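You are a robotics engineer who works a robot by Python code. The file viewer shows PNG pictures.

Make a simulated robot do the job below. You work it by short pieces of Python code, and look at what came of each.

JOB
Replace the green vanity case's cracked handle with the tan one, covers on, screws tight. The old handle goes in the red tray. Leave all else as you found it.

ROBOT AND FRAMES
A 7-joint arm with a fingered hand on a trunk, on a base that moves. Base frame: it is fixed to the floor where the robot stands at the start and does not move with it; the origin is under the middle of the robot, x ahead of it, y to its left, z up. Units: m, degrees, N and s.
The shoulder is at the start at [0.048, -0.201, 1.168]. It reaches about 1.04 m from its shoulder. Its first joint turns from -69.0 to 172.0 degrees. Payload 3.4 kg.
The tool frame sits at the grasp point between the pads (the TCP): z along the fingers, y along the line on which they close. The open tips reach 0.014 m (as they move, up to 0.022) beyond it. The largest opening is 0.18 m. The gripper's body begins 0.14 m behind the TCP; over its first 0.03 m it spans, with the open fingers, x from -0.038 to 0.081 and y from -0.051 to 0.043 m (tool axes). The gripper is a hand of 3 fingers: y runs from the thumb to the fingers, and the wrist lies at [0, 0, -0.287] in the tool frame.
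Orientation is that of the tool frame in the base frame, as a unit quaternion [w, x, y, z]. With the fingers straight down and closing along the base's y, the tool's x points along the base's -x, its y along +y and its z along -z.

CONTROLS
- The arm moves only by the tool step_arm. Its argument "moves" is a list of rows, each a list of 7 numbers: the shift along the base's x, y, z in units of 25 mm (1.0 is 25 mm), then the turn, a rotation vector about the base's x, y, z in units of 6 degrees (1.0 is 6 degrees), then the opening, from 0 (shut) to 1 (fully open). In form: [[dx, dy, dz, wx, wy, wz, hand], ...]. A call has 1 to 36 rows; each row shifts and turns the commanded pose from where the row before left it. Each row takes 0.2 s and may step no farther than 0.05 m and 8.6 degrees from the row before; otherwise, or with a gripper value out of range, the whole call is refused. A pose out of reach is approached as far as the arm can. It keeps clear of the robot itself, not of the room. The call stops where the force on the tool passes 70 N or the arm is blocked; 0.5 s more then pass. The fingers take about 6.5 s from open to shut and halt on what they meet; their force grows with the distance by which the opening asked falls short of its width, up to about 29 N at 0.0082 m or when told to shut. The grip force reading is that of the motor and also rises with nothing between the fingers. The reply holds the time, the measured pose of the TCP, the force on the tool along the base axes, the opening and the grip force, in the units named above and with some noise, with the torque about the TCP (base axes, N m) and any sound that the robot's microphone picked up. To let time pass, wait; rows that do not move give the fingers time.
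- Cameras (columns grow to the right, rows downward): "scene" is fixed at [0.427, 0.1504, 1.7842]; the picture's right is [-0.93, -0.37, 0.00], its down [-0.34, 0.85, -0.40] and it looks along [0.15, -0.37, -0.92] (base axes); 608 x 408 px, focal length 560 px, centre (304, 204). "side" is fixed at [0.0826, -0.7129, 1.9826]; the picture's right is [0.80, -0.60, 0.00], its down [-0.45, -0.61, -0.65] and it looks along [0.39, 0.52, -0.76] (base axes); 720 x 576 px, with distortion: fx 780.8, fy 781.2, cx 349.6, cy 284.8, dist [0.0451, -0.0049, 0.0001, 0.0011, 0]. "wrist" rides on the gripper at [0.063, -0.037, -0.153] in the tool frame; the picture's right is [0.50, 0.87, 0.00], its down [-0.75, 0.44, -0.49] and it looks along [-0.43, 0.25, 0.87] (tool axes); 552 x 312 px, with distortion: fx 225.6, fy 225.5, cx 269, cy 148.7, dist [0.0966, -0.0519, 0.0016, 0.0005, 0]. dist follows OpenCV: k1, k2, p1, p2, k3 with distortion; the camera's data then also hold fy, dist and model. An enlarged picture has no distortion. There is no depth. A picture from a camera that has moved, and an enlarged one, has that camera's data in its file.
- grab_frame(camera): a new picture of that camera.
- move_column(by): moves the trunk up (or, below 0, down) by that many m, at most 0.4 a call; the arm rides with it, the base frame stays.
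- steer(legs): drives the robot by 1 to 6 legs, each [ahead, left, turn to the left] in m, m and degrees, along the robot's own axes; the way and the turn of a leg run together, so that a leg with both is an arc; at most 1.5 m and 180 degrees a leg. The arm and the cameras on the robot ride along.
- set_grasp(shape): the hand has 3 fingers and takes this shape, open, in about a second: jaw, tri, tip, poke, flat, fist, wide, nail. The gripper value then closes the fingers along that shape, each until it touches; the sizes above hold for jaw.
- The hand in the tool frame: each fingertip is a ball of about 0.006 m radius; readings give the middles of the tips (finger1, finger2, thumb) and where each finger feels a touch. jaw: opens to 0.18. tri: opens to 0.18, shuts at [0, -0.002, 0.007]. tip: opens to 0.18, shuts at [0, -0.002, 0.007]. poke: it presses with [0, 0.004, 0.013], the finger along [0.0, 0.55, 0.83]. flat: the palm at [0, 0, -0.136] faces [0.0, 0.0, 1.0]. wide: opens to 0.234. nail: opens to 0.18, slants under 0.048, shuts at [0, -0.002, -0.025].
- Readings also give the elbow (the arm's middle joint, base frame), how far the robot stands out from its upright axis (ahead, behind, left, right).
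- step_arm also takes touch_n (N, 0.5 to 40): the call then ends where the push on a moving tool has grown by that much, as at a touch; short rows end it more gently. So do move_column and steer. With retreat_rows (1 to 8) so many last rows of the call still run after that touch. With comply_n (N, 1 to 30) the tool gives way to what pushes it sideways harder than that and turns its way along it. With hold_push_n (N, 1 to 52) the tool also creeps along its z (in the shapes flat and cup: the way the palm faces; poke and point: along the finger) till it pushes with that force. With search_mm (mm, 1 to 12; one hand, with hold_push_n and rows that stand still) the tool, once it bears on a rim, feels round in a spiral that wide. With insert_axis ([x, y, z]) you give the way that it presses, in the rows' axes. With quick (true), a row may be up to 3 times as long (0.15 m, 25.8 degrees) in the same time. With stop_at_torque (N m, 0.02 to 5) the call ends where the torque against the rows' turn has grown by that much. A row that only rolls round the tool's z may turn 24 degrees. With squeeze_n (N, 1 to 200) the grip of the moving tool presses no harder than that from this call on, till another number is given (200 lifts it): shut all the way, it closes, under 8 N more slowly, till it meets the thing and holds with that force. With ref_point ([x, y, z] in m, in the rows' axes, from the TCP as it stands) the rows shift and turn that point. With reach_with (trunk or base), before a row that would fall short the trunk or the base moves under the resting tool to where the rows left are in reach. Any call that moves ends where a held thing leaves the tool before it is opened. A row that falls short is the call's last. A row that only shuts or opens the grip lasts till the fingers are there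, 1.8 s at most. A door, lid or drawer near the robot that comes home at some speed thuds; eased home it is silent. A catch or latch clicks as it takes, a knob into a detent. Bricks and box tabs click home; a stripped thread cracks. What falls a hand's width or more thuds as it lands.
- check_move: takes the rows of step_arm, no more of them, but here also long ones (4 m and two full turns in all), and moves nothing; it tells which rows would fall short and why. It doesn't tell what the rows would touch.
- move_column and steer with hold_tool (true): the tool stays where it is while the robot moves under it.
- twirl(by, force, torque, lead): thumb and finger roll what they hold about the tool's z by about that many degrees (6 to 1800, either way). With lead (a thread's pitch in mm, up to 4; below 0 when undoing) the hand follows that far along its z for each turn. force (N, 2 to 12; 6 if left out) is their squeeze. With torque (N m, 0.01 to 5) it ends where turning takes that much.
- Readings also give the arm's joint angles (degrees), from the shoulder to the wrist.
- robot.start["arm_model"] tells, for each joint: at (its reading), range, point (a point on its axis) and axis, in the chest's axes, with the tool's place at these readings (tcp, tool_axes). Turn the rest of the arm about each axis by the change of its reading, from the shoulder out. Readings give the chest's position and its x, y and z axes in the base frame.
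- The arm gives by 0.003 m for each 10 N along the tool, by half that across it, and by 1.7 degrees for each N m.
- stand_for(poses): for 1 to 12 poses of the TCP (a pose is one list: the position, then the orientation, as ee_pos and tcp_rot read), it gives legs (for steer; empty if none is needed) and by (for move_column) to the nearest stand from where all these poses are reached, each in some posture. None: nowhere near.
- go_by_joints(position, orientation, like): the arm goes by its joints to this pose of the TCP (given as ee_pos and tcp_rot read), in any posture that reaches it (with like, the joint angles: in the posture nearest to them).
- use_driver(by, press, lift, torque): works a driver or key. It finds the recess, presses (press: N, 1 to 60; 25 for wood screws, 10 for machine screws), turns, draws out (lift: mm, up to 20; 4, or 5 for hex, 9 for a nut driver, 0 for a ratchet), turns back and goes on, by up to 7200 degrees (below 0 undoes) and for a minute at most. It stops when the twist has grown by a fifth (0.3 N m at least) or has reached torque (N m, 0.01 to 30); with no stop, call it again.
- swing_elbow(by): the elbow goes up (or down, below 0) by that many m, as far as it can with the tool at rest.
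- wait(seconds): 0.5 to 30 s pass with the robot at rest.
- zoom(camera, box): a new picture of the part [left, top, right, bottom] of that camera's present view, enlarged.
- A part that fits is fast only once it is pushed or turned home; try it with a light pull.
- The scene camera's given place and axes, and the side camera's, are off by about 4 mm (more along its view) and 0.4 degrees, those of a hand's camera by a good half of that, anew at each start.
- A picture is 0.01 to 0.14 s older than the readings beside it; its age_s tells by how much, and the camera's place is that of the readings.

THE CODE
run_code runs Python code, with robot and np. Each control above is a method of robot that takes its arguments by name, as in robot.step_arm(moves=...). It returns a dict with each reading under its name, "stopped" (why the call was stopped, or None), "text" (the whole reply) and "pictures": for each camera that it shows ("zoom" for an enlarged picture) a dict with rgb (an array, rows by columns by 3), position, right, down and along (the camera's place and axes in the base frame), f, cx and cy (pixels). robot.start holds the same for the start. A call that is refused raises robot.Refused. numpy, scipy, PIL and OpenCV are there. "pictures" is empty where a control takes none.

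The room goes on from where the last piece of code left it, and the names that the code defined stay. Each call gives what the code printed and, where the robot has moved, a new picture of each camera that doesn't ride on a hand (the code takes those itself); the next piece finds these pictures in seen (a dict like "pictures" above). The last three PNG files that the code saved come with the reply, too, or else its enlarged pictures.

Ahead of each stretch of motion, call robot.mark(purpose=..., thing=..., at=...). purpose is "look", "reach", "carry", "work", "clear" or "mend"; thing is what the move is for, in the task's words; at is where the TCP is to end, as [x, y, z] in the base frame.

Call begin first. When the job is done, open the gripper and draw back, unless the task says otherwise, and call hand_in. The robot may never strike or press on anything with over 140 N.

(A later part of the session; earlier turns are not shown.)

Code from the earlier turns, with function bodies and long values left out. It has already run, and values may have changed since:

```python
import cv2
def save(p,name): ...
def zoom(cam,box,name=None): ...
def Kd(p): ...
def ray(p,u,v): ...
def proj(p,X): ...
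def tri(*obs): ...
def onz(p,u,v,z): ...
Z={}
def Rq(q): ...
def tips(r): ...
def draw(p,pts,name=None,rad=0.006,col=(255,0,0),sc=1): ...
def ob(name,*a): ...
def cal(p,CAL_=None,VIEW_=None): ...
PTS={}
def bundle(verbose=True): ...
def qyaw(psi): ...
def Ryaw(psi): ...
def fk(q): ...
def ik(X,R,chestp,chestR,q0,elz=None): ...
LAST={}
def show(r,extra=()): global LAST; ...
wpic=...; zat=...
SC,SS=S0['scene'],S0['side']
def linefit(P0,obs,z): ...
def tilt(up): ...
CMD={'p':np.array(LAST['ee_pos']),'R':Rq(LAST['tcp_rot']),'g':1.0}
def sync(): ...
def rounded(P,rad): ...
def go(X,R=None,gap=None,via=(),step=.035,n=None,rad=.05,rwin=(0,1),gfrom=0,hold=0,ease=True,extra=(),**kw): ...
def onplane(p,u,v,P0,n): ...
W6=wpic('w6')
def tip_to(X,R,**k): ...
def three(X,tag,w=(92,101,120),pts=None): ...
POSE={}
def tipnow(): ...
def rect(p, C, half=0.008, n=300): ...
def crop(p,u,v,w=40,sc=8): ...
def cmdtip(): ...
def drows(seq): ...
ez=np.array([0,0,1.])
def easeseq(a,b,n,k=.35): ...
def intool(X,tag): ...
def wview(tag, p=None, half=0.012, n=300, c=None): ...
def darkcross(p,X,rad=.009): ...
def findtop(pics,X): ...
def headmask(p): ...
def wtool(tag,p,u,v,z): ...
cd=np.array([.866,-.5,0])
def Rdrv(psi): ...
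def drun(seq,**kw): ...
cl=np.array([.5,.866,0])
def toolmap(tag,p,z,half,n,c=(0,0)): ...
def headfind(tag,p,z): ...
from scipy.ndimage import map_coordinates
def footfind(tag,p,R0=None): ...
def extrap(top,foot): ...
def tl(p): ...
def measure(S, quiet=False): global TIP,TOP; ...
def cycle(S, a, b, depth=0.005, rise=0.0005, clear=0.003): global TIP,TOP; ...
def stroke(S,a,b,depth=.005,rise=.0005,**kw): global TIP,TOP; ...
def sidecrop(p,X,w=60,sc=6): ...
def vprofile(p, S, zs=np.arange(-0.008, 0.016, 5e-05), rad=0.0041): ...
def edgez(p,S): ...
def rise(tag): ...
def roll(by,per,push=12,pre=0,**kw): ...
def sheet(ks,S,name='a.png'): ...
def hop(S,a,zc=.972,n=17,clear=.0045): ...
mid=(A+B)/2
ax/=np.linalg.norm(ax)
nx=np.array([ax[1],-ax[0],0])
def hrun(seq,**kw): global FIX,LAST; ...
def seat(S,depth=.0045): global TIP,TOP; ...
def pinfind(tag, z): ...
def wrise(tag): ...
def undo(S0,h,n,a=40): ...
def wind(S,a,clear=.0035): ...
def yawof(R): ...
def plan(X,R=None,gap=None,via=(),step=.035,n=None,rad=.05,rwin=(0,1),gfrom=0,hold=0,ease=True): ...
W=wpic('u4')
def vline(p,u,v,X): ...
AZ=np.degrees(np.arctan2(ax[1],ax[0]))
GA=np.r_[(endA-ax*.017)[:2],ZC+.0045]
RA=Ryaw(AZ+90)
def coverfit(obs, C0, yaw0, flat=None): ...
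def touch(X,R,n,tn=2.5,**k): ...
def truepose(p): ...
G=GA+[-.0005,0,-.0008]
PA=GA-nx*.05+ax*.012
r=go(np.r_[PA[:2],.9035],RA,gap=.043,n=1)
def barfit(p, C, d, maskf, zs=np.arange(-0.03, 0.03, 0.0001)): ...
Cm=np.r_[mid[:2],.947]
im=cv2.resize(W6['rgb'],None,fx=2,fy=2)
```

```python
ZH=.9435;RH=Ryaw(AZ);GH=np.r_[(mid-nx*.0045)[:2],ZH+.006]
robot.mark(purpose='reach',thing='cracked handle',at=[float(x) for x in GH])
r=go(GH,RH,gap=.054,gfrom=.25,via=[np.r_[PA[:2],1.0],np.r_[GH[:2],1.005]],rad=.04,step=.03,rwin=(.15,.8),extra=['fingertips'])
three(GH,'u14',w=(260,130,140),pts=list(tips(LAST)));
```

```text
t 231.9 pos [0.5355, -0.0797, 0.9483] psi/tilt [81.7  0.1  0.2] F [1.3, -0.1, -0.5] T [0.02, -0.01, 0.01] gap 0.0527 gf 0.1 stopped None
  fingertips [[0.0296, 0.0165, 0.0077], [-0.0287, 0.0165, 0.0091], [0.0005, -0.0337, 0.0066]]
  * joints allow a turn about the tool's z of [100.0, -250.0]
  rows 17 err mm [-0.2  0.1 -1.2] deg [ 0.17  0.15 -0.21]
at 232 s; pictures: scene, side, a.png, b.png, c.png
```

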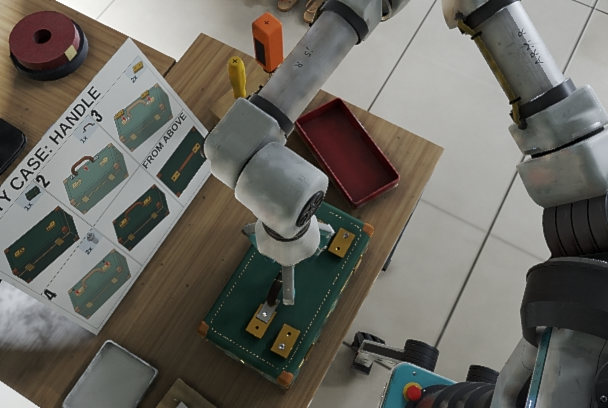

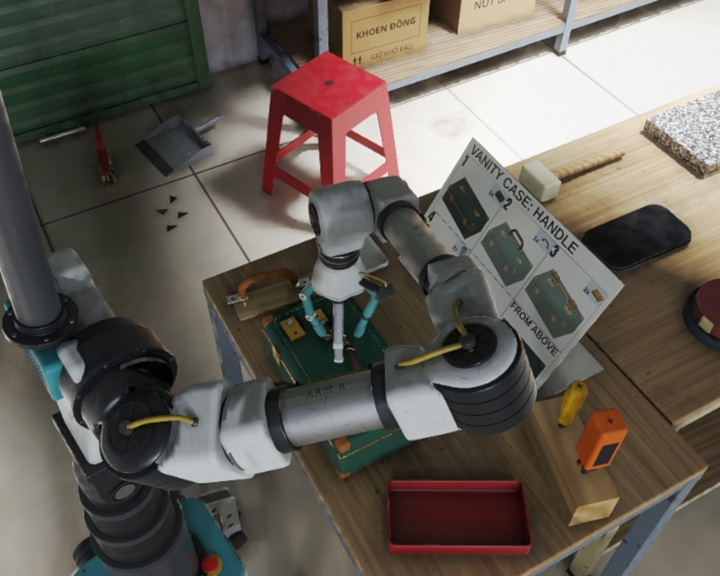

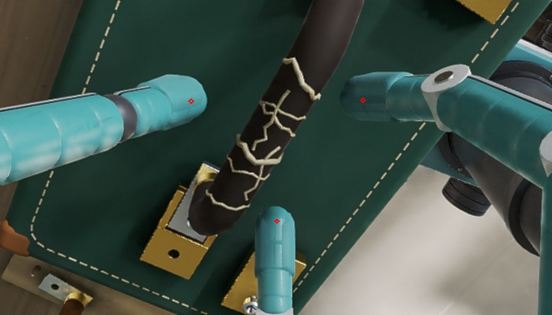

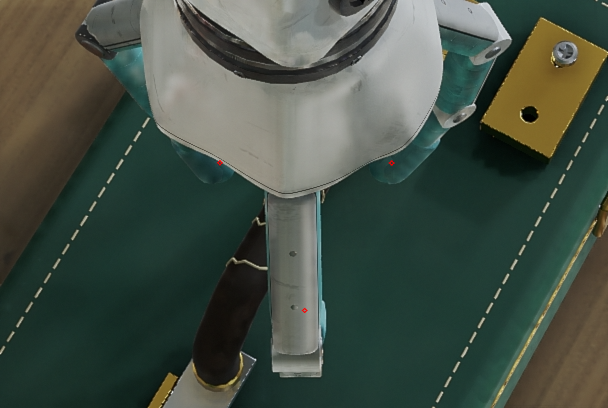

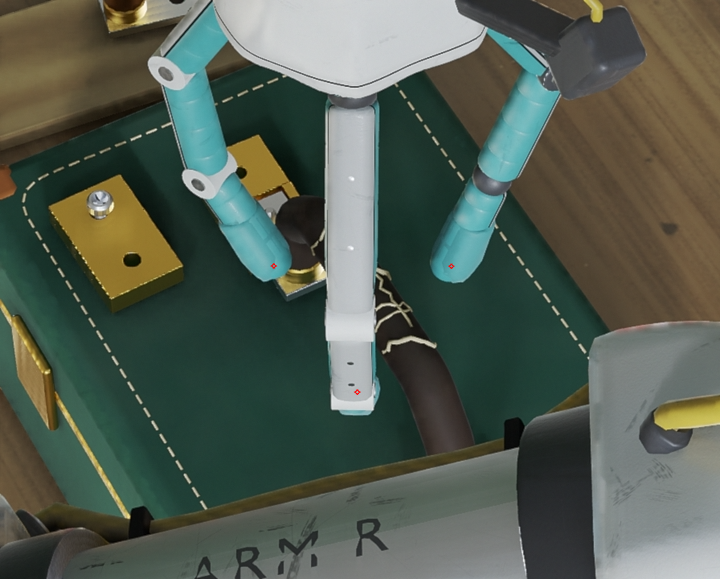

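```python
r=go(GH,RH,gap=0,n=1,hold=2,squeeze_n=16,extra=['fingertips'])
assert all(t is not None for t in r['touch'])
W=wpic('u15');POSE['u15']=truepose(W);Z['u15']=[zat(W,np.r_[PTS['hB'][:2],.9],92,'b.png'),zat(SC,np.r_[PTS['hA'][:2],.9],101)];print(POSE['u15'][0])
TR=np.array([.5425,-.3853,0])
robot.mark(purpose='carry',thing='cracked handle to the red tray',at=[0.54,-0.389,0.842])
r=go(GH+ez*.018,RH,n=5,touch_n=5,extra=['fingertips'])
W=wpic('u16');POSE['u16']=truepose(W);Z['u16']=[zat(W,np.r_[PTS['hB'][:2],.91],92,'c.png'),zat(SC,np.r_[PTS['hA'][:2],.91],101,'a.png')]
```

```text
t 234.6 pos [0.5356, -0.0798, 0.948] psi/tilt [81.7  0.1  0.2] F [-0.3, 0.0, -0.5] T [0.02, 0.0, -0.06] gap 0.0169 gf 16.6 stopped None
  fingertips [[0.0059, 0.0046, 0.0049], [-0.0021, 0.0055, 0.0057], [0.0, -0.018, 0.0052]]
  * mean force [-0.08, 0.11, 0.05]
  * touch [None, [-0.0008, 0.0029, 0.0063], [0.0004, -0.0138, 0.006]]
  * joints allow a turn about the tool's z of [100.0, -250.0]
  rows 3 err mm [-0.1  0.  -1.5] deg [ 0.17  0.15 -0.21]
Traceback (most recent call last):
  File "code67", line 3, in <module>
    assert all(t is not None for t in r['touch'])
           ~~~^^^^^^^^^^^^^^^^^^^^^^^^^^^^^^^^^^^
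AssertionError
at 235 s; pictures: scene, side
```

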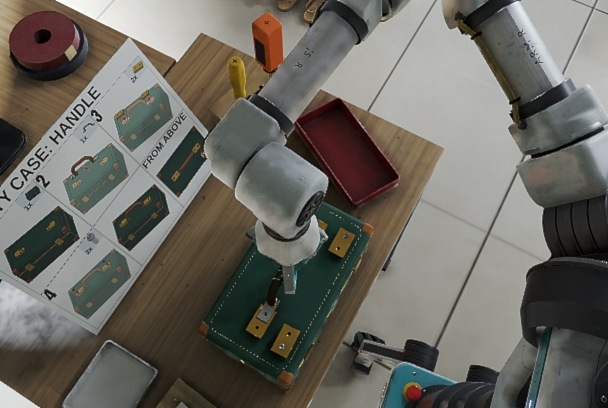

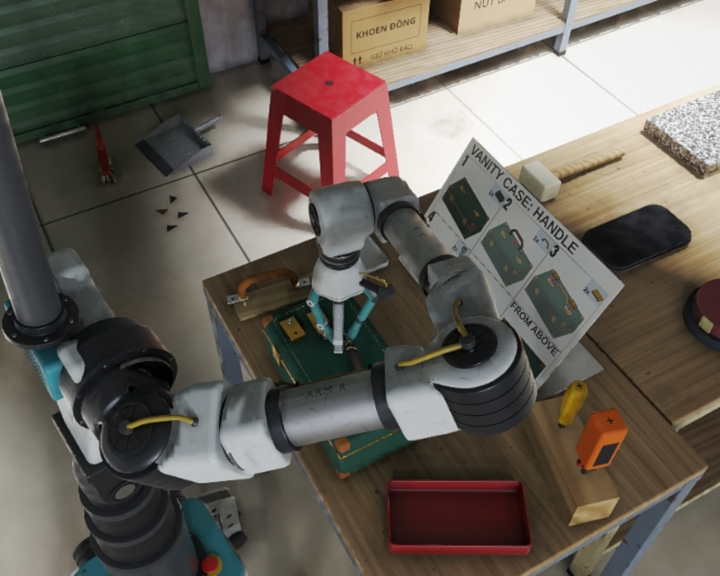

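```python
three(GH,'u15',w=(200,130,120),pts=list(tips(LAST)));
```

```text
at 235 s; pictures: a.png, b.png, c.png
```

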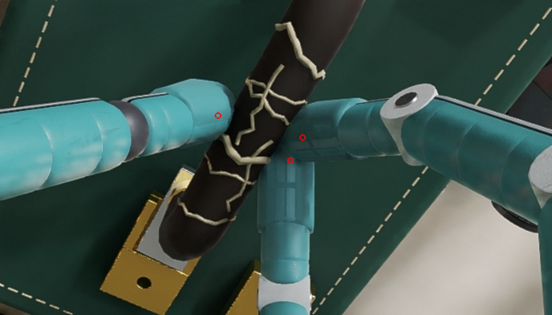

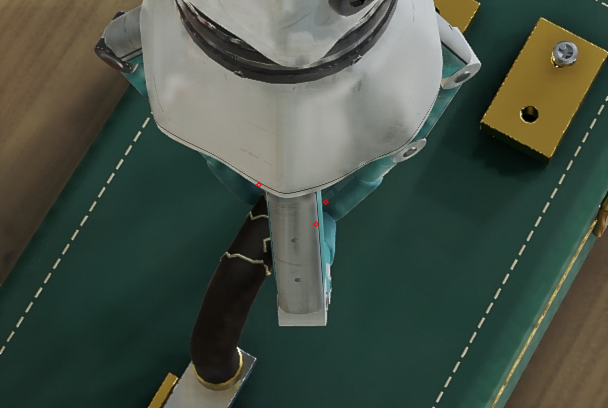

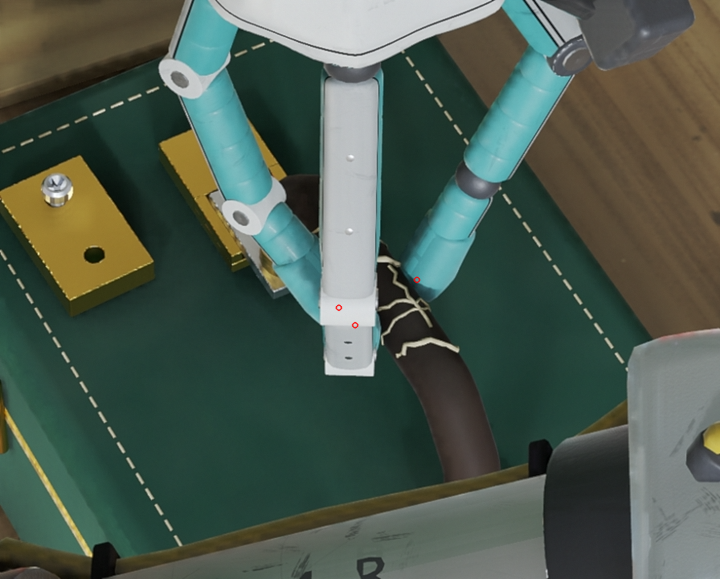

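```python
TR=np.array([.5425,-.3853,0])
robot.mark(purpose='carry',thing='cracked handle to the red tray',at=[0.54,-0.389,0.842])
r=go(GH+ez*.02,RH,n=5,touch_n=5,extra=['fingertips'])
W=wpic('u16');POSE['u16']=truepose(W);Z['u16']=[zat(W,np.r_[PTS['hB'][:2],.91],92,'c.png'),zat(SC,np.r_[PTS['hA'][:2],.91],101,'a.png')];draw(cal(W),tips(LAST),'b.png',sc=2);
```

```text
t 236.3 pos [0.5369, -0.0803, 0.9704] psi/tilt [82.  -0.1  0.2] F [-0.2, -0.4, -1.0] T [-0.01, -0.04, 0.03] gap 0.0169 gf 16.2 stopped None
  fingertips [[0.0059, 0.0046, 0.0049], [-0.0013, 0.0052, 0.0053], [0.0, -0.018, 0.0052]]
  * touch [None, [0.0, 0.003, 0.0058], [-0.0005, -0.014, 0.0062]]
  * joints allow a turn about the tool's z of [110.0, -250.0]
  rows 5 err mm [ 1.2 -0.5  0.9] deg [ 0.24 -0.1   0.04]
at 236 s; pictures: scene, side, c.png, a.png, b.png
```

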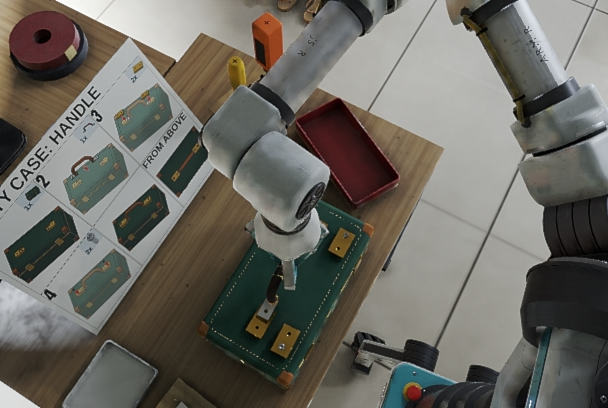

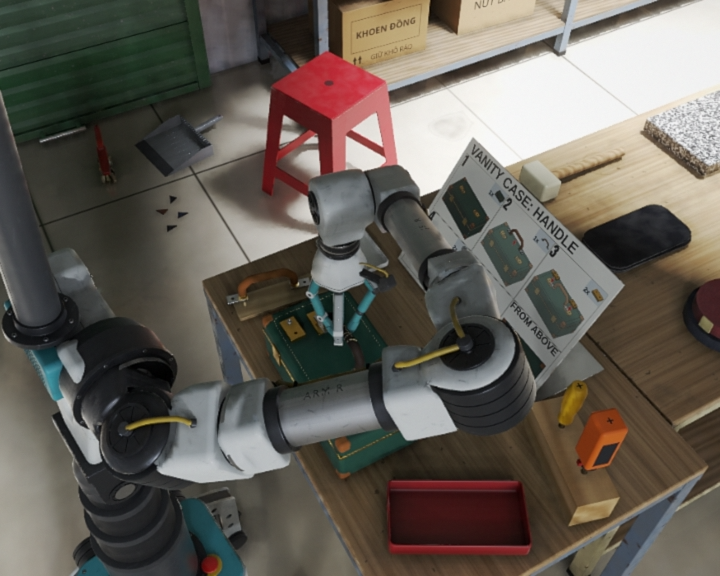

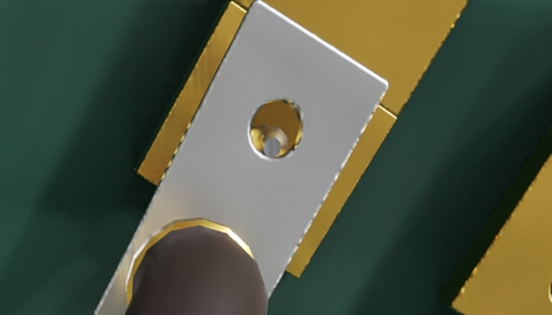

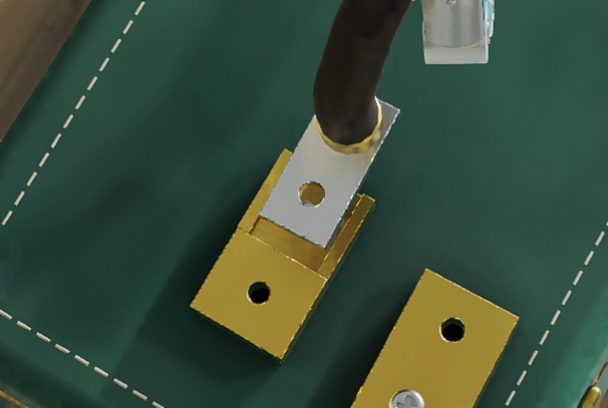

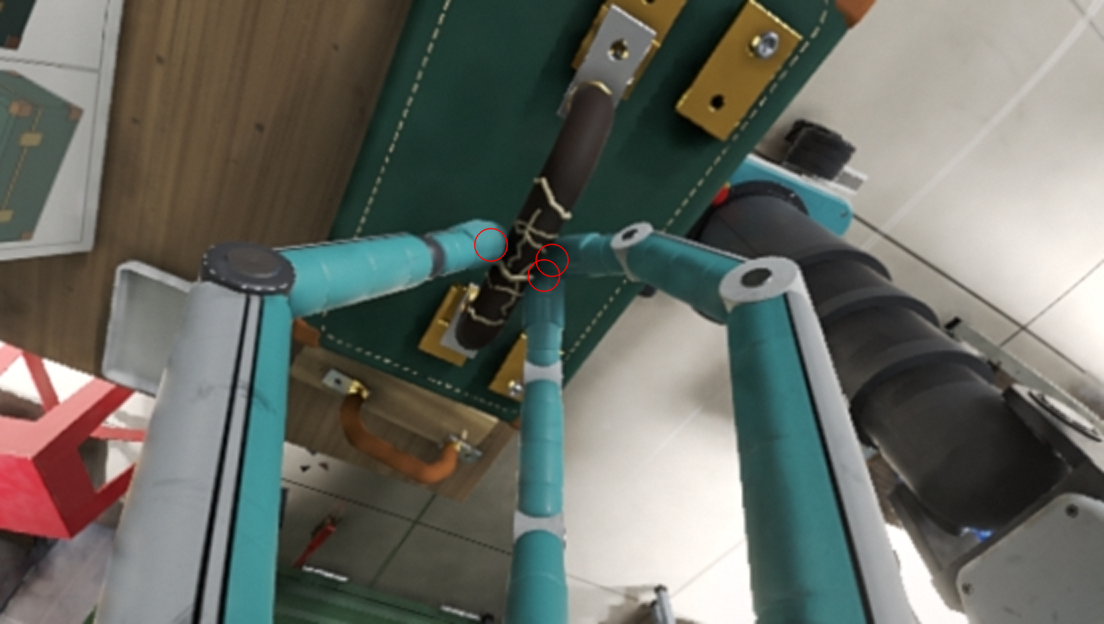

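```python
cs=cal(SC);K=np.array([onz(cs,*uv,0.811) for uv in [(295,124),(339,98),(400,177),(356,204)]]);TR=K.mean(0);d=(K[2]+K[3]-K[0]-K[1])/2;AT=np.degrees(np.arctan2(d[1],d[0]));print(TR,AT,np.linalg.norm(d))
RT=Ryaw(AT);GT=np.r_[(TR+RT.apply([0,.012,0]))[:2],.848]
r=go(GT,RT,via=[np.r_[GH[:2],1.01],np.r_[GT[:2],1.0]],rad=.06,step=.04,rwin=(.1,.75),extra=['fingertips'])
W=wpic('u17');draw(cal(W),tips(LAST),'a.png',sc=2)
Z['e1']=[zat(SC,np.r_[PTS['hB'][:2],.9],101,'b.png'),zat(SC,np.r_[PTS['hA'][:2],.9],101),zat(SS,np.r_[mid[:2],.9],170,'c.png')]
```

```text
[ 0.5409 -0.3843  0.811 ] 144.39202139186884 0.21260273876580796
t 240.5 pos [0.5336, -0.3932, 0.8486] psi/tilt [144.    0.1   0.1] F [0.8, -0.5, -0.3] T [0.02, 0.02, -0.05] gap 0.0169 gf 15.9 stopped None
  fingertips [[0.0059, 0.0046, 0.0049], [-0.0013, 0.0052, 0.0053], [0.0004, -0.0176, 0.0075]]
  * touch [None, [0.0006, 0.0025, 0.0054], [-0.0009, -0.0154, 0.0061]]
  * joints allow a turn about the tool's z of [200.0, -140.0]
  rows 19 err mm [-0.4  0.8  0.6] deg [ 0.14  0.07 -0.39]
at 241 s; pictures: scene, side, a.png, b.png, c.png
```

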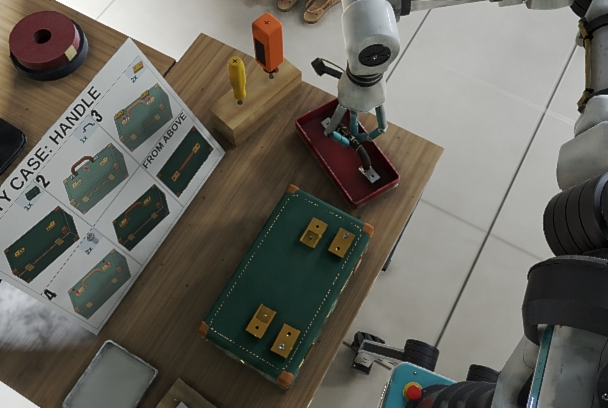

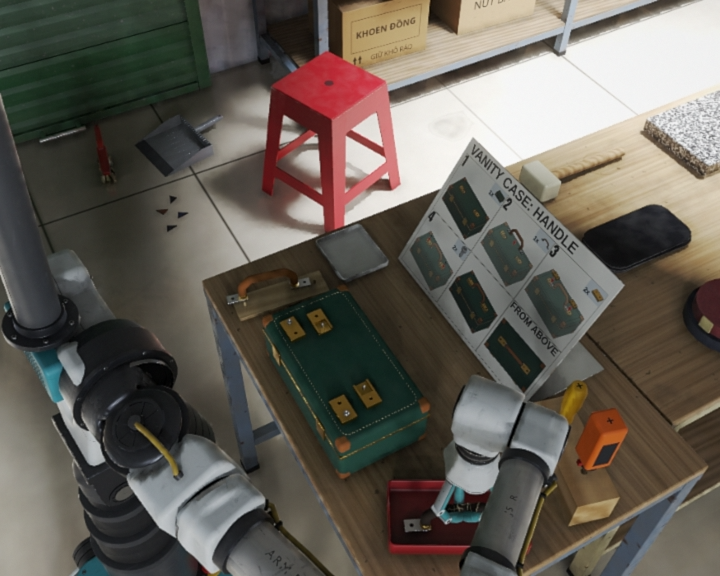

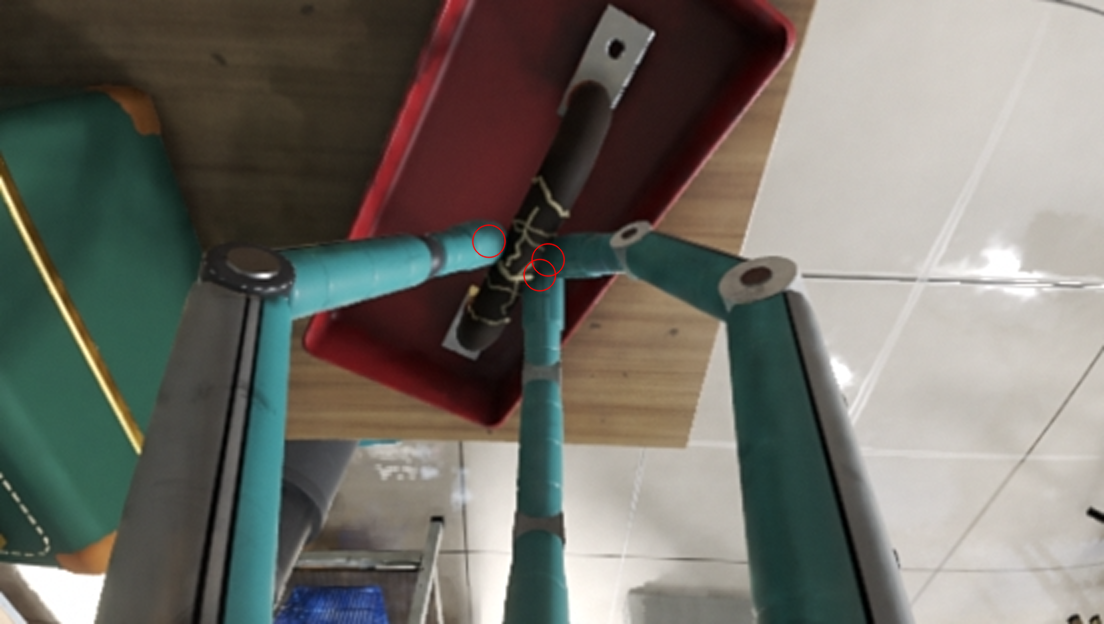

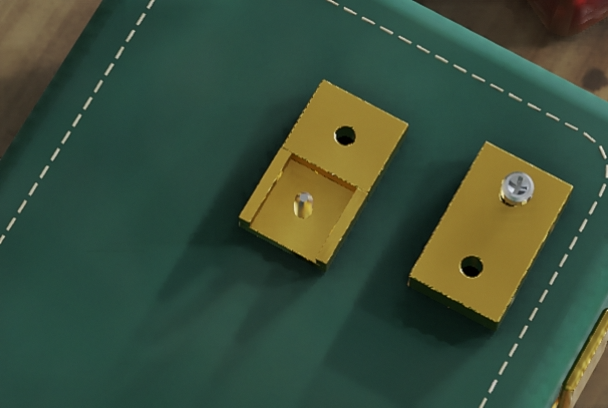

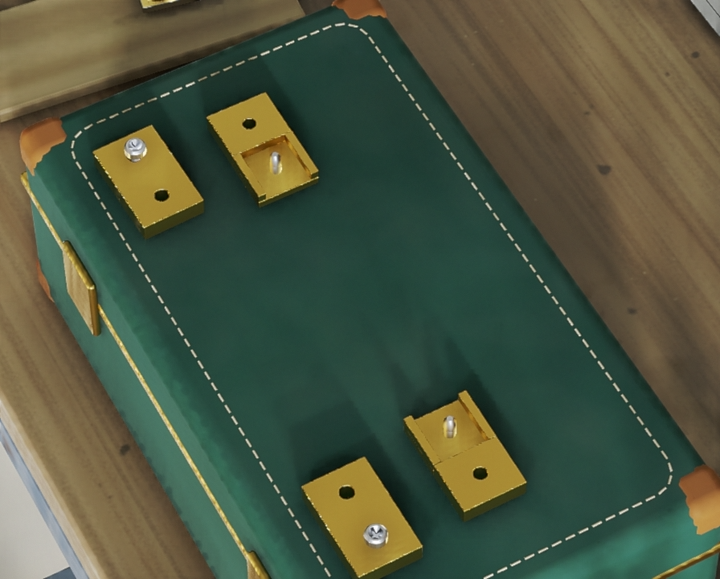

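```python
r=touch(np.r_[GT[:2],.830],RT,7,tn=2.5)
robot.mark(purpose='clear',thing='cracked handle',at=[float(GT[0]),float(GT[1]),0.95])
r=go(CMD['p'],RT,gap=.054,n=1)
W=wpic('u18');draw(cal(W),tips(LAST),'a.png',sc=2)
N1,N2=PTS['n1'],PTS['n2'];NM=(N1+N2)/2;dn=N1-N2;dn[2]=0;print(np.linalg.norm(dn),np.linalg.norm(PTS['hA']-PTS['hB']));dn/=np.linalg.norm(dn);AN=np.degrees(np.arctan2(dn[1],dn[0]));nn=np.array([dn[1],-dn[0],0]);print(NM,AN)
Z['sN']=zat(SS,NM+ez*.02,120)
draw(cal(Z['sN']),[N1,N2]+[NM+ez*h for h in (.04,.045,.05)],'b.png',rad=.0006)
print(barfit(Z['sN'],NM+ez*.045,dn,lambda g:g[:,0]>g[:,1]*1.6,zs=np.arange(-.025,.025,.0001)))
e=Z['e1'];print('pinB top',tri((cal(e[0]),304.5,198),(cal(e[2]),450,418)),'thread B',tri((cal(e[0]),345,135.5),(cal(e[2]),480,473)))
save(e[1],'c.png')
```

```text
t 242.3 pos [0.5344, -0.3932, 0.8382] psi/tilt [144.    0.1   0.1] F [0.1, -0.3, -0.7] T [0.0, 0.0, 0.05] gap 0.0169 gf 15.9 stopped stopped in row 7: the force on the tool changed by as much as was asked; the commanded pose now lies on the row's line, as far along as the tool got
  * touch [None, [0.0002, 0.0034, 0.0052], [0.0002, -0.0142, 0.0067]]
  * joints allow a turn about the tool's z of [200.0, -140.0]
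  * stopped in row 7 the force on the tool changed by as much as was asked; the commanded pose now lies on the row's line, as far along as the tool got
  rows 7 err mm [0.4 0.8 8.2] deg [ 0.14  0.07 -0.39]
t 243.8 pos [0.532, -0.3932, 0.8373] psi/tilt [144.    0.1   0.1] F [-0.1, 0.8, -1.4] T [-0.02, 0.02, -0.02] gap 0.0538 gf 0.0 stopped None
  * mean force [0.0, -0.31, -0.04]
  * joints allow a turn about the tool's z of [200.0, -140.0]
  rows 1 err mm [-2.   0.8 -0.9] deg [ 0.14  0.07 -0.39]
0.1485087802453289 0.1480792199329662
[0.561  0.1981 0.7938] 160.4924717531438
(array([0.8353, 0.8375, 0.8352, 0.8344, 0.8381]), array([0.011 , 0.0143, 0.0109, 0.01  , 0.0145]))
pinB top (array([ 0.5297, -0.1538,  0.9052]), array([0.0001, 0.0001])) thread B (array([ 0.5264, -0.1776,  0.8988]), array([0.0001, 0.0001]))
at 244 s; pictures: scene, side, a.png, b.png, c.png
```

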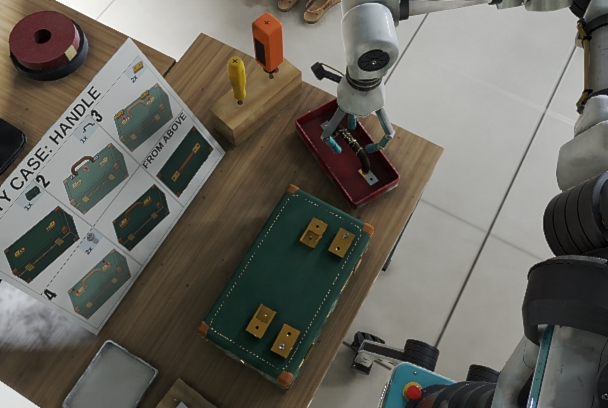

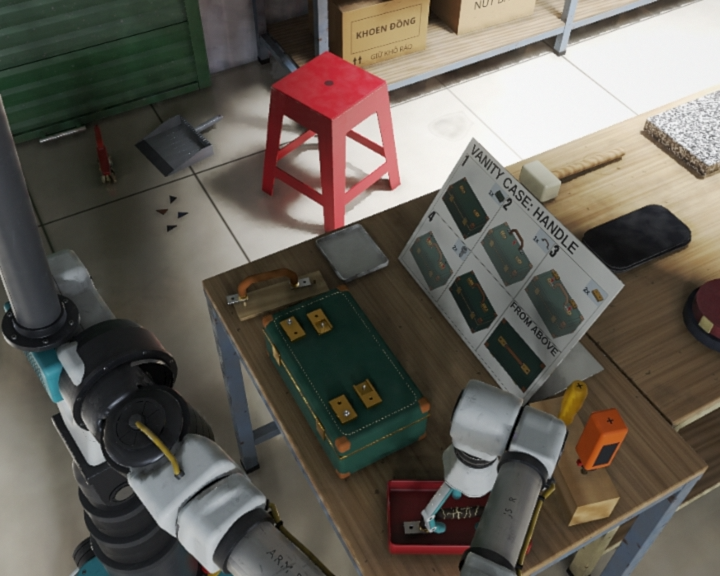

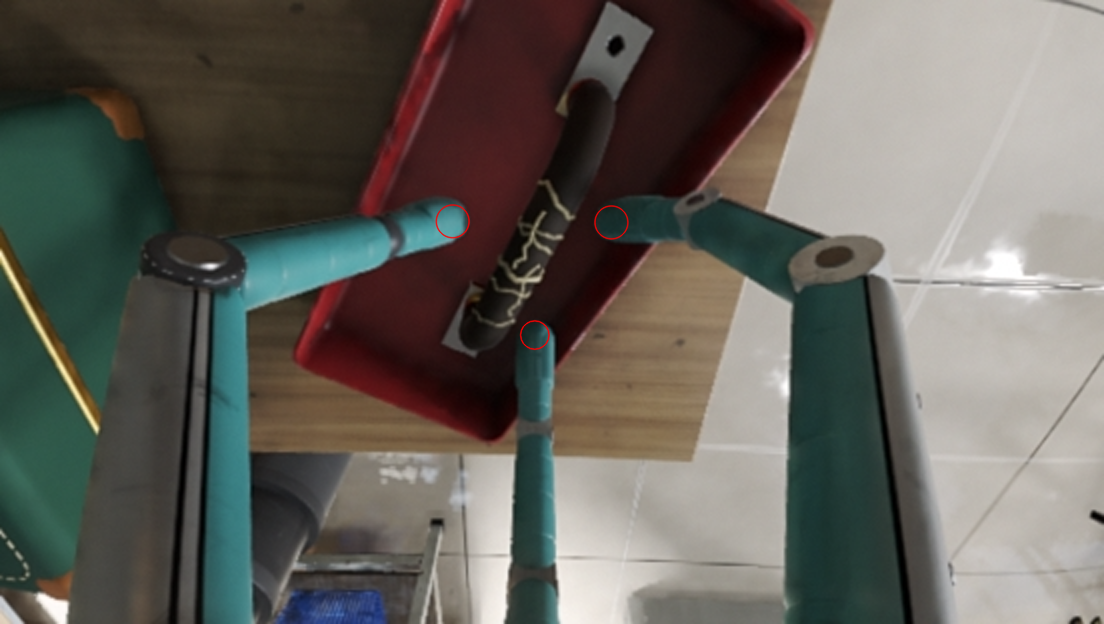

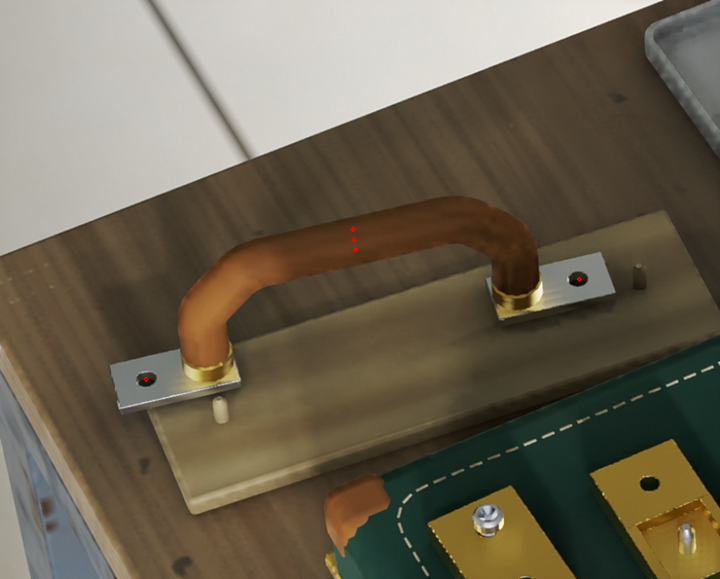

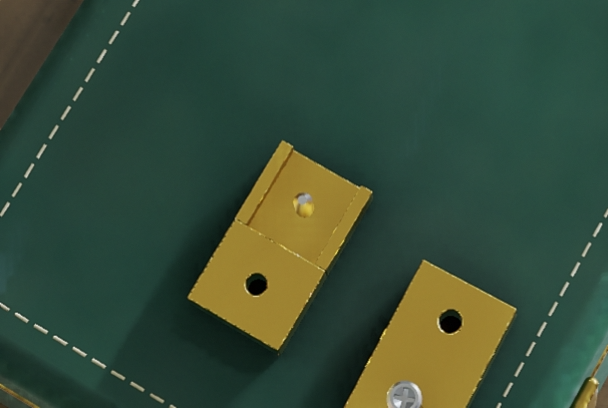

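```python
RN=Ryaw(AN);GN=np.r_[(NM+RN.apply([0,.0065,0]))[:2],NM[2]+.045+.0065]
robot.mark(purpose='reach',thing='tan handle',at=[float(x) for x in GN])
r=go(GN+ez*.04,RN,gap=.056,via=[np.r_[CMD['p'][:2],.995],np.r_[GN[:2],.995]],rad=.07,step=.046,rwin=(.2,.8),extra=['joint angles'])
W=wpic('n3');draw(cal(W),[N1,N2,NM+ez*.045],'a.png',sc=2,rad=.003);POSE['n3']=truepose(W);print(POSE['n3'][0])
Z['n3']=[zat(W,N2,92,'b.png'),zat(W,N1,92,'c.png')]
```

```text
t 250.0 pos [0.5586, 0.1937, 0.8849] psi/tilt [160.7  -0.1   0.1] F [0.5, 0.1, -0.1] T [0.0, -0.01, 0.0] gap 0.0557 gf 0.1 stopped None
  joint angles [107.3, -2.3, -103.5, 85.3, -76.9, 77.3, 14.1]
  * joints allow a turn about the tool's z of [190.0, -180.0]
  rows 28 err mm [-0.2  1.8 -0.4] deg [ 0.09 -0.13  0.17]
[0.559  0.1938 0.8844]
at 250 s; pictures: scene, side, a.png, b.png, c.png
```

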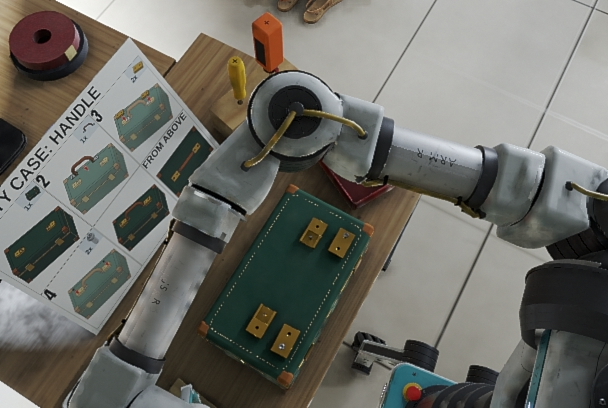

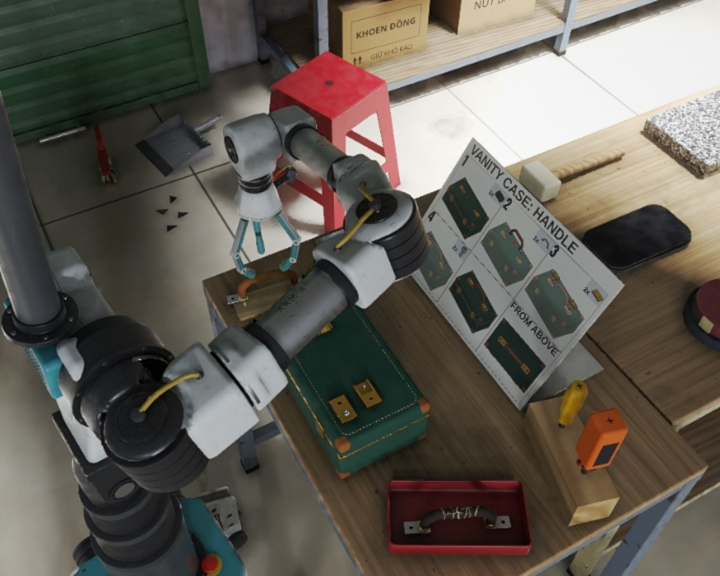

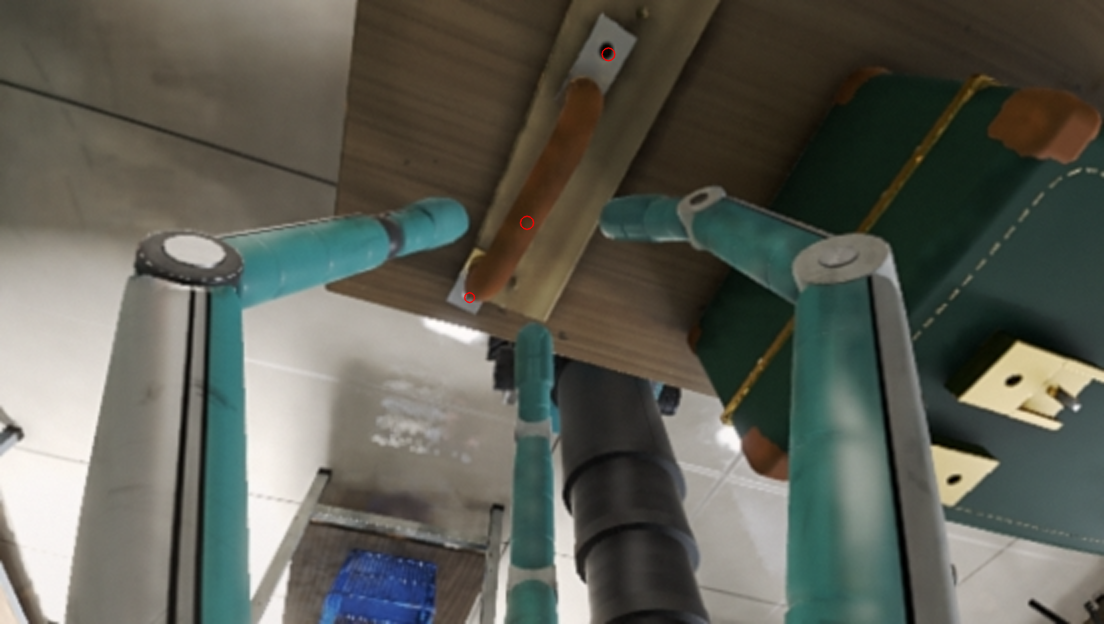

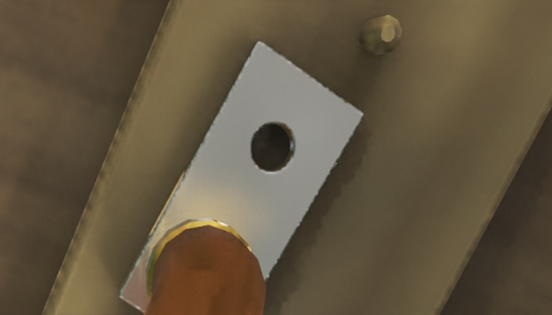

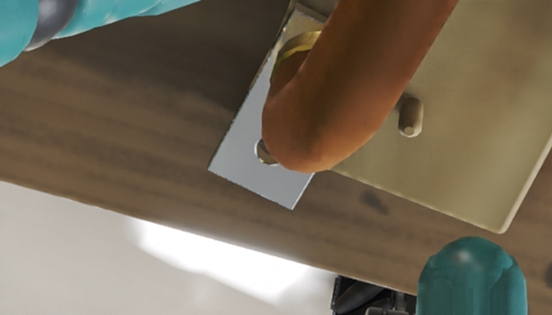

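```python
sN=cal(Z['sN']);w2,w1=[cal(p) for p in Z['n3']]
h2=tri((w2,273,147),(sN,578,279.5));k=[tri((w2,260,40),(sN,600,254)),tri((w2,364,113),(sN,615.5,294)),tri((w1,207,169),(sN,110,365.5)),tri((w1,293,210),(sN,120.5,410))]
print(h2,*k,sep='\n');kk=np.array([x[0] for x in k]);NM=kk.mean(0);dn=(kk[2]+kk[3]-kk[0]-kk[1])/2;print(NM,np.linalg.norm(dn),np.linalg.norm(kk[0]-kk[1]));AN=np.degrees(np.arctan2(dn[1],dn[0]));print(AN)
RN=Ryaw(AN);GN=np.r_[(NM+RN.apply([0,.0055,0]))[:2],NM[2]+.045+.0065]
assert np.linalg.norm(GN[:2]-CMD['p'][:2])<.005
CMD['p'][:2]+=[0,.001]
r=go(GN,RN,gap=.05,n=5)
r=go(GN,RN,gap=.019,n=1,hold=2,squeeze_n=14,extra=['fingertips'])
W=wpic('n4');draw(cal(W),tips(LAST),'a.png',sc=2);POSE['n4']=truepose(W);Z['n4']=[zat(W,GN,200,'b.png'),zat(SS,NM+ez*.02,120,'c.png')]
```

```text
(array([0.6316, 0.174 , 0.7925]), array([0.0003, 0.0003]))
(array([0.6447, 0.1795, 0.7918]), array([0.0006, 0.0006]))
(array([0.6384, 0.1615, 0.792 ]), array([0.0005, 0.0005]))
(array([0.485 , 0.236 , 0.7922]), array([0.0001, 0.0001]))
(array([0.4781, 0.2177, 0.7917]), array([0., 0.]))
[0.5616 0.1987 0.7919] 0.16963531147875122 0.019029218162480807
160.58802741349166
t 251.4 pos [0.5593, 0.1946, 0.8442] psi/tilt [160.5  -0.    0.2] F [0.5, -0.2, 0.1] T [0.02, -0.01, -0.01] gap 0.0491 gf 0.1 stopped None
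  * joints allow a turn about the tool's z of [160.0, -180.0]
  rows 5 err mm [-0.4  1.1  0.8] deg [ 0.23 -0.04 -0.04]
t 253.4 pos [0.5588, 0.1936, 0.8442] psi/tilt [160.5  -0.    0.2] F [0.2, -0.3, 2.8] T [0.01, -0.03, -0.01] gap 0.019 gf 3.4 stopped None
  fingertips [[0.0048, 0.0076, 0.004], [-0.0056, 0.0076, 0.0044], [-0.0001, -0.016, 0.0072]]
  * mean force [0.01, 0.16, 0.98]
  * touch [[0.0032, 0.0042, 0.007], [-0.0032, 0.0039, 0.0074], [-0.0002, -0.012, 0.0084]]
  * joints allow a turn about the tool's z of [160.0, -180.0]
  rows 3 err mm [-0.9  0.1  0.8] deg [ 0.23 -0.04 -0.04]
at 253 s; pictures: scene, side, a.png, b.png, c.png
```

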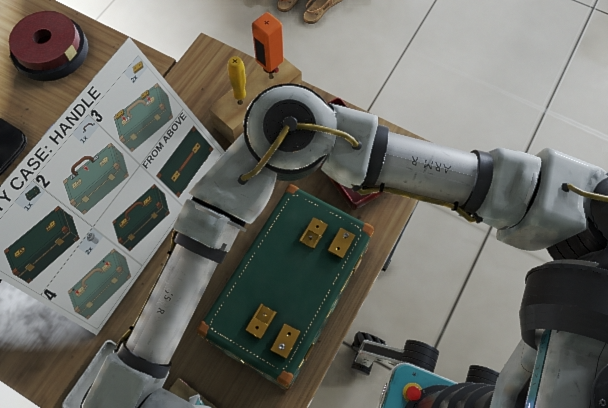

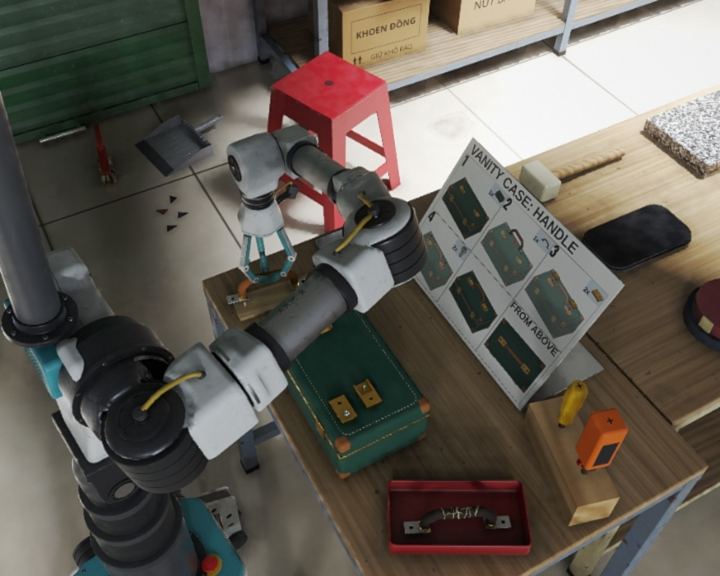

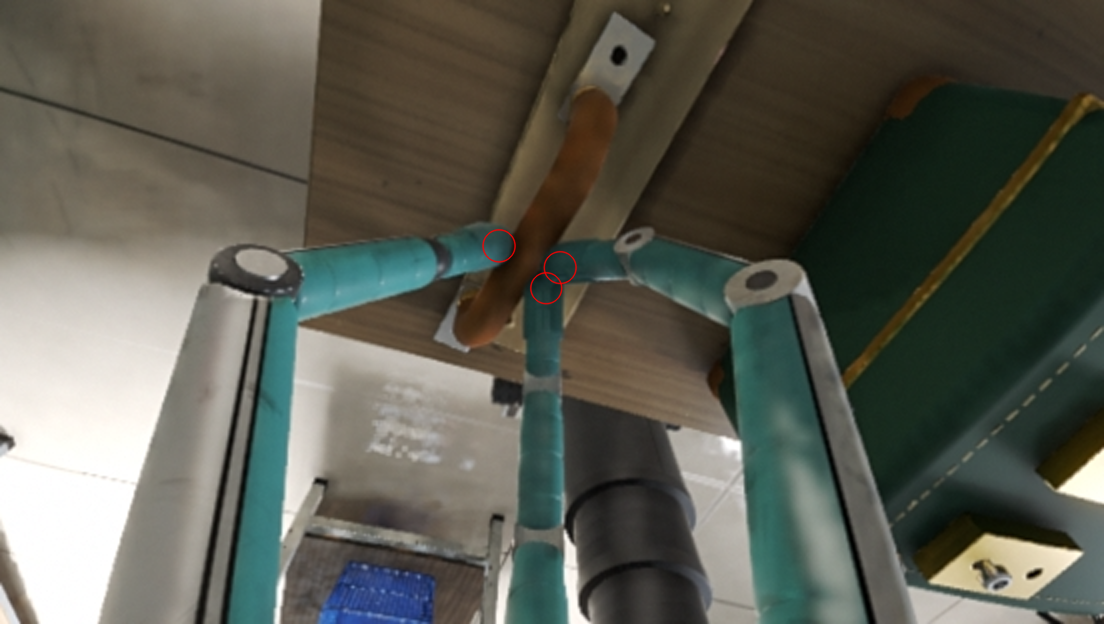

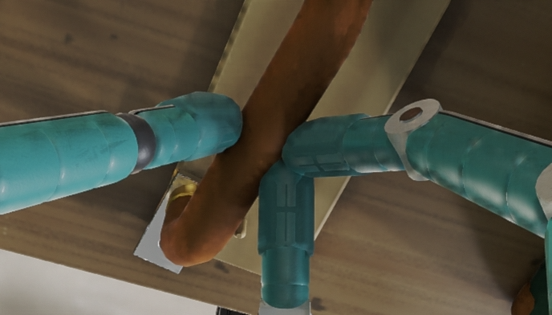

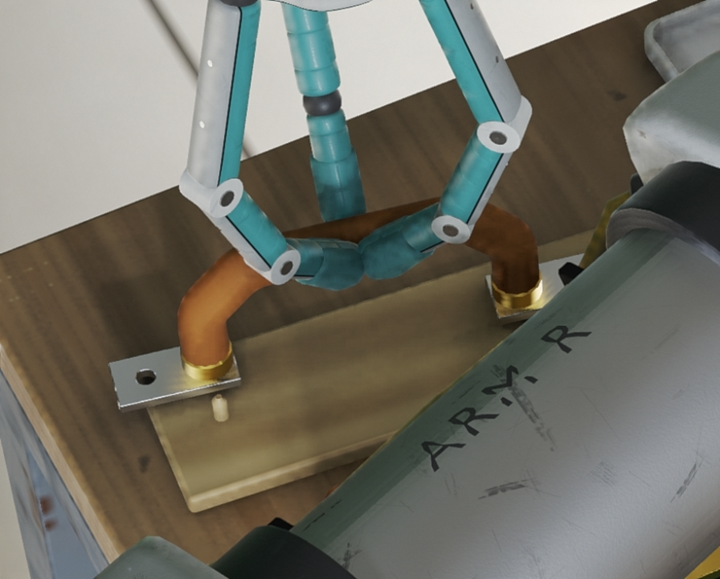

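```python
GN2=GN-ez*.003+RN.apply([0,.0007,0])
r=go(GN2,RN,gap=.025,n=2)
r=go(GN2,RN,gap=0,n=1,hold=2,squeeze_n=16,extra=['fingertips'])
W=wpic('n5');POSE['n5']=truepose(W);Z['n5']=[zat(W,GN,200,'b.png'),zat(SS,NM+ez*.02,120,'c.png')]
```

```text
t 254.4 pos [0.5598, 0.1932, 0.8406] psi/tilt [160.5  -0.    0.2] F [-0.4, -0.1, 0.2] T [-0.01, 0.03, -0.01] gap 0.0259 gf 0.1 stopped None
  * joints allow a turn about the tool's z of [160.0, -180.0]
  rows 2 err mm [0.3 0.3 0.2] deg [ 0.23 -0.04 -0.04]
t 256.8 pos [0.5595, 0.1921, 0.8403] psi/tilt [160.5  -0.    0.2] F [0.9, -0.8, 0.6] T [-0.02, 0.01, -0.01] gap 0.0062 gf 16.3 stopped None
  fingertips [[0.0041, -0.0009, 0.0074], [-0.004, -0.0005, 0.0067], [-0.0008, -0.0105, 0.0054]]
  * mean force [0.12, 0.05, -0.1]
  * touch [None, None, [-0.0001, -0.0081, -0.0001]]
  * joints allow a turn about the tool's z of [160.0, -180.0]
  rows 3 err mm [ 0.  -0.8 -0.1] deg [ 0.23 -0.04 -0.04]
at 257 s; pictures: scene, side, b.png, c.png
```

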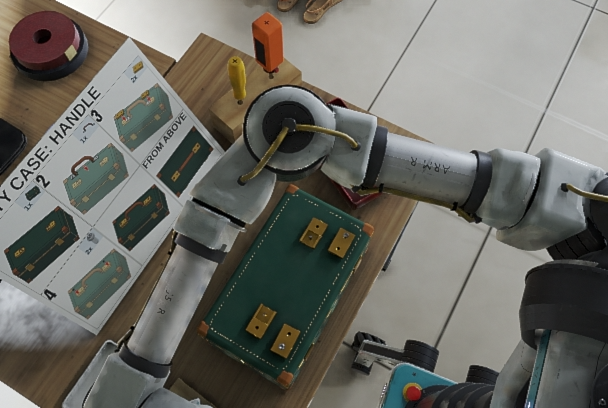

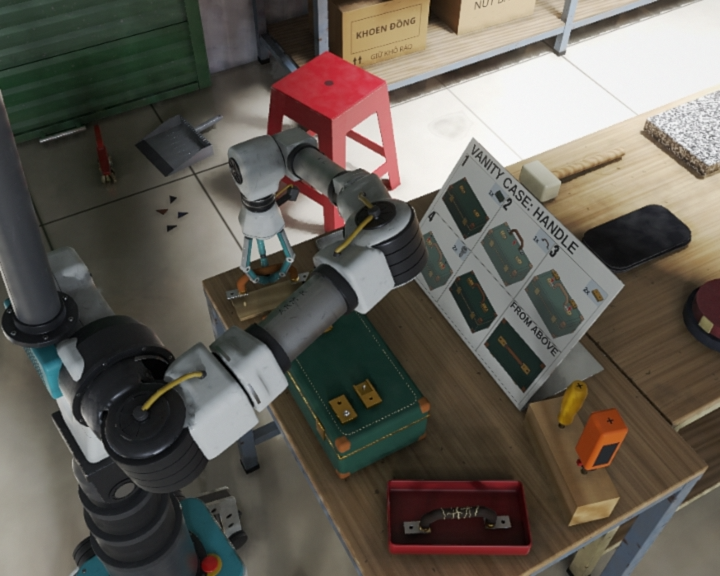

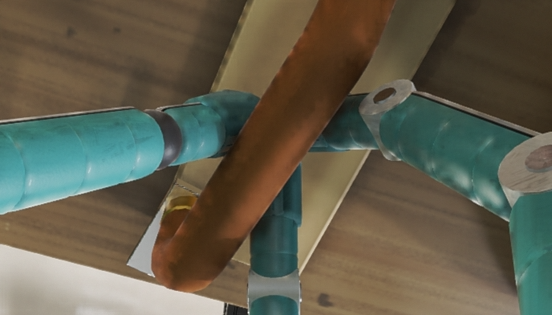

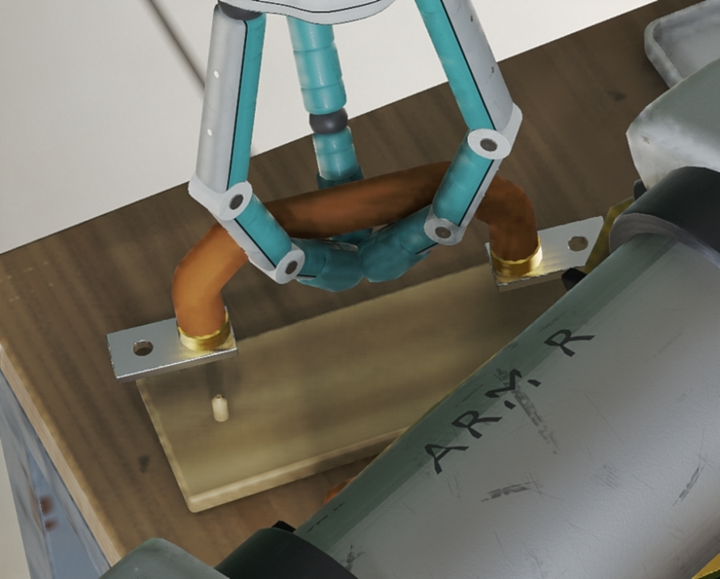

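```python
Z['n5']+=[zat(W,N2+ez*.015,92,'a.png'),zat(W,N1+ez*.015,92,'b.png')];draw(cal(W),tips(LAST),'c.png',sc=2);
```

```text
at 257 s; pictures: a.png, b.png, c.png
```

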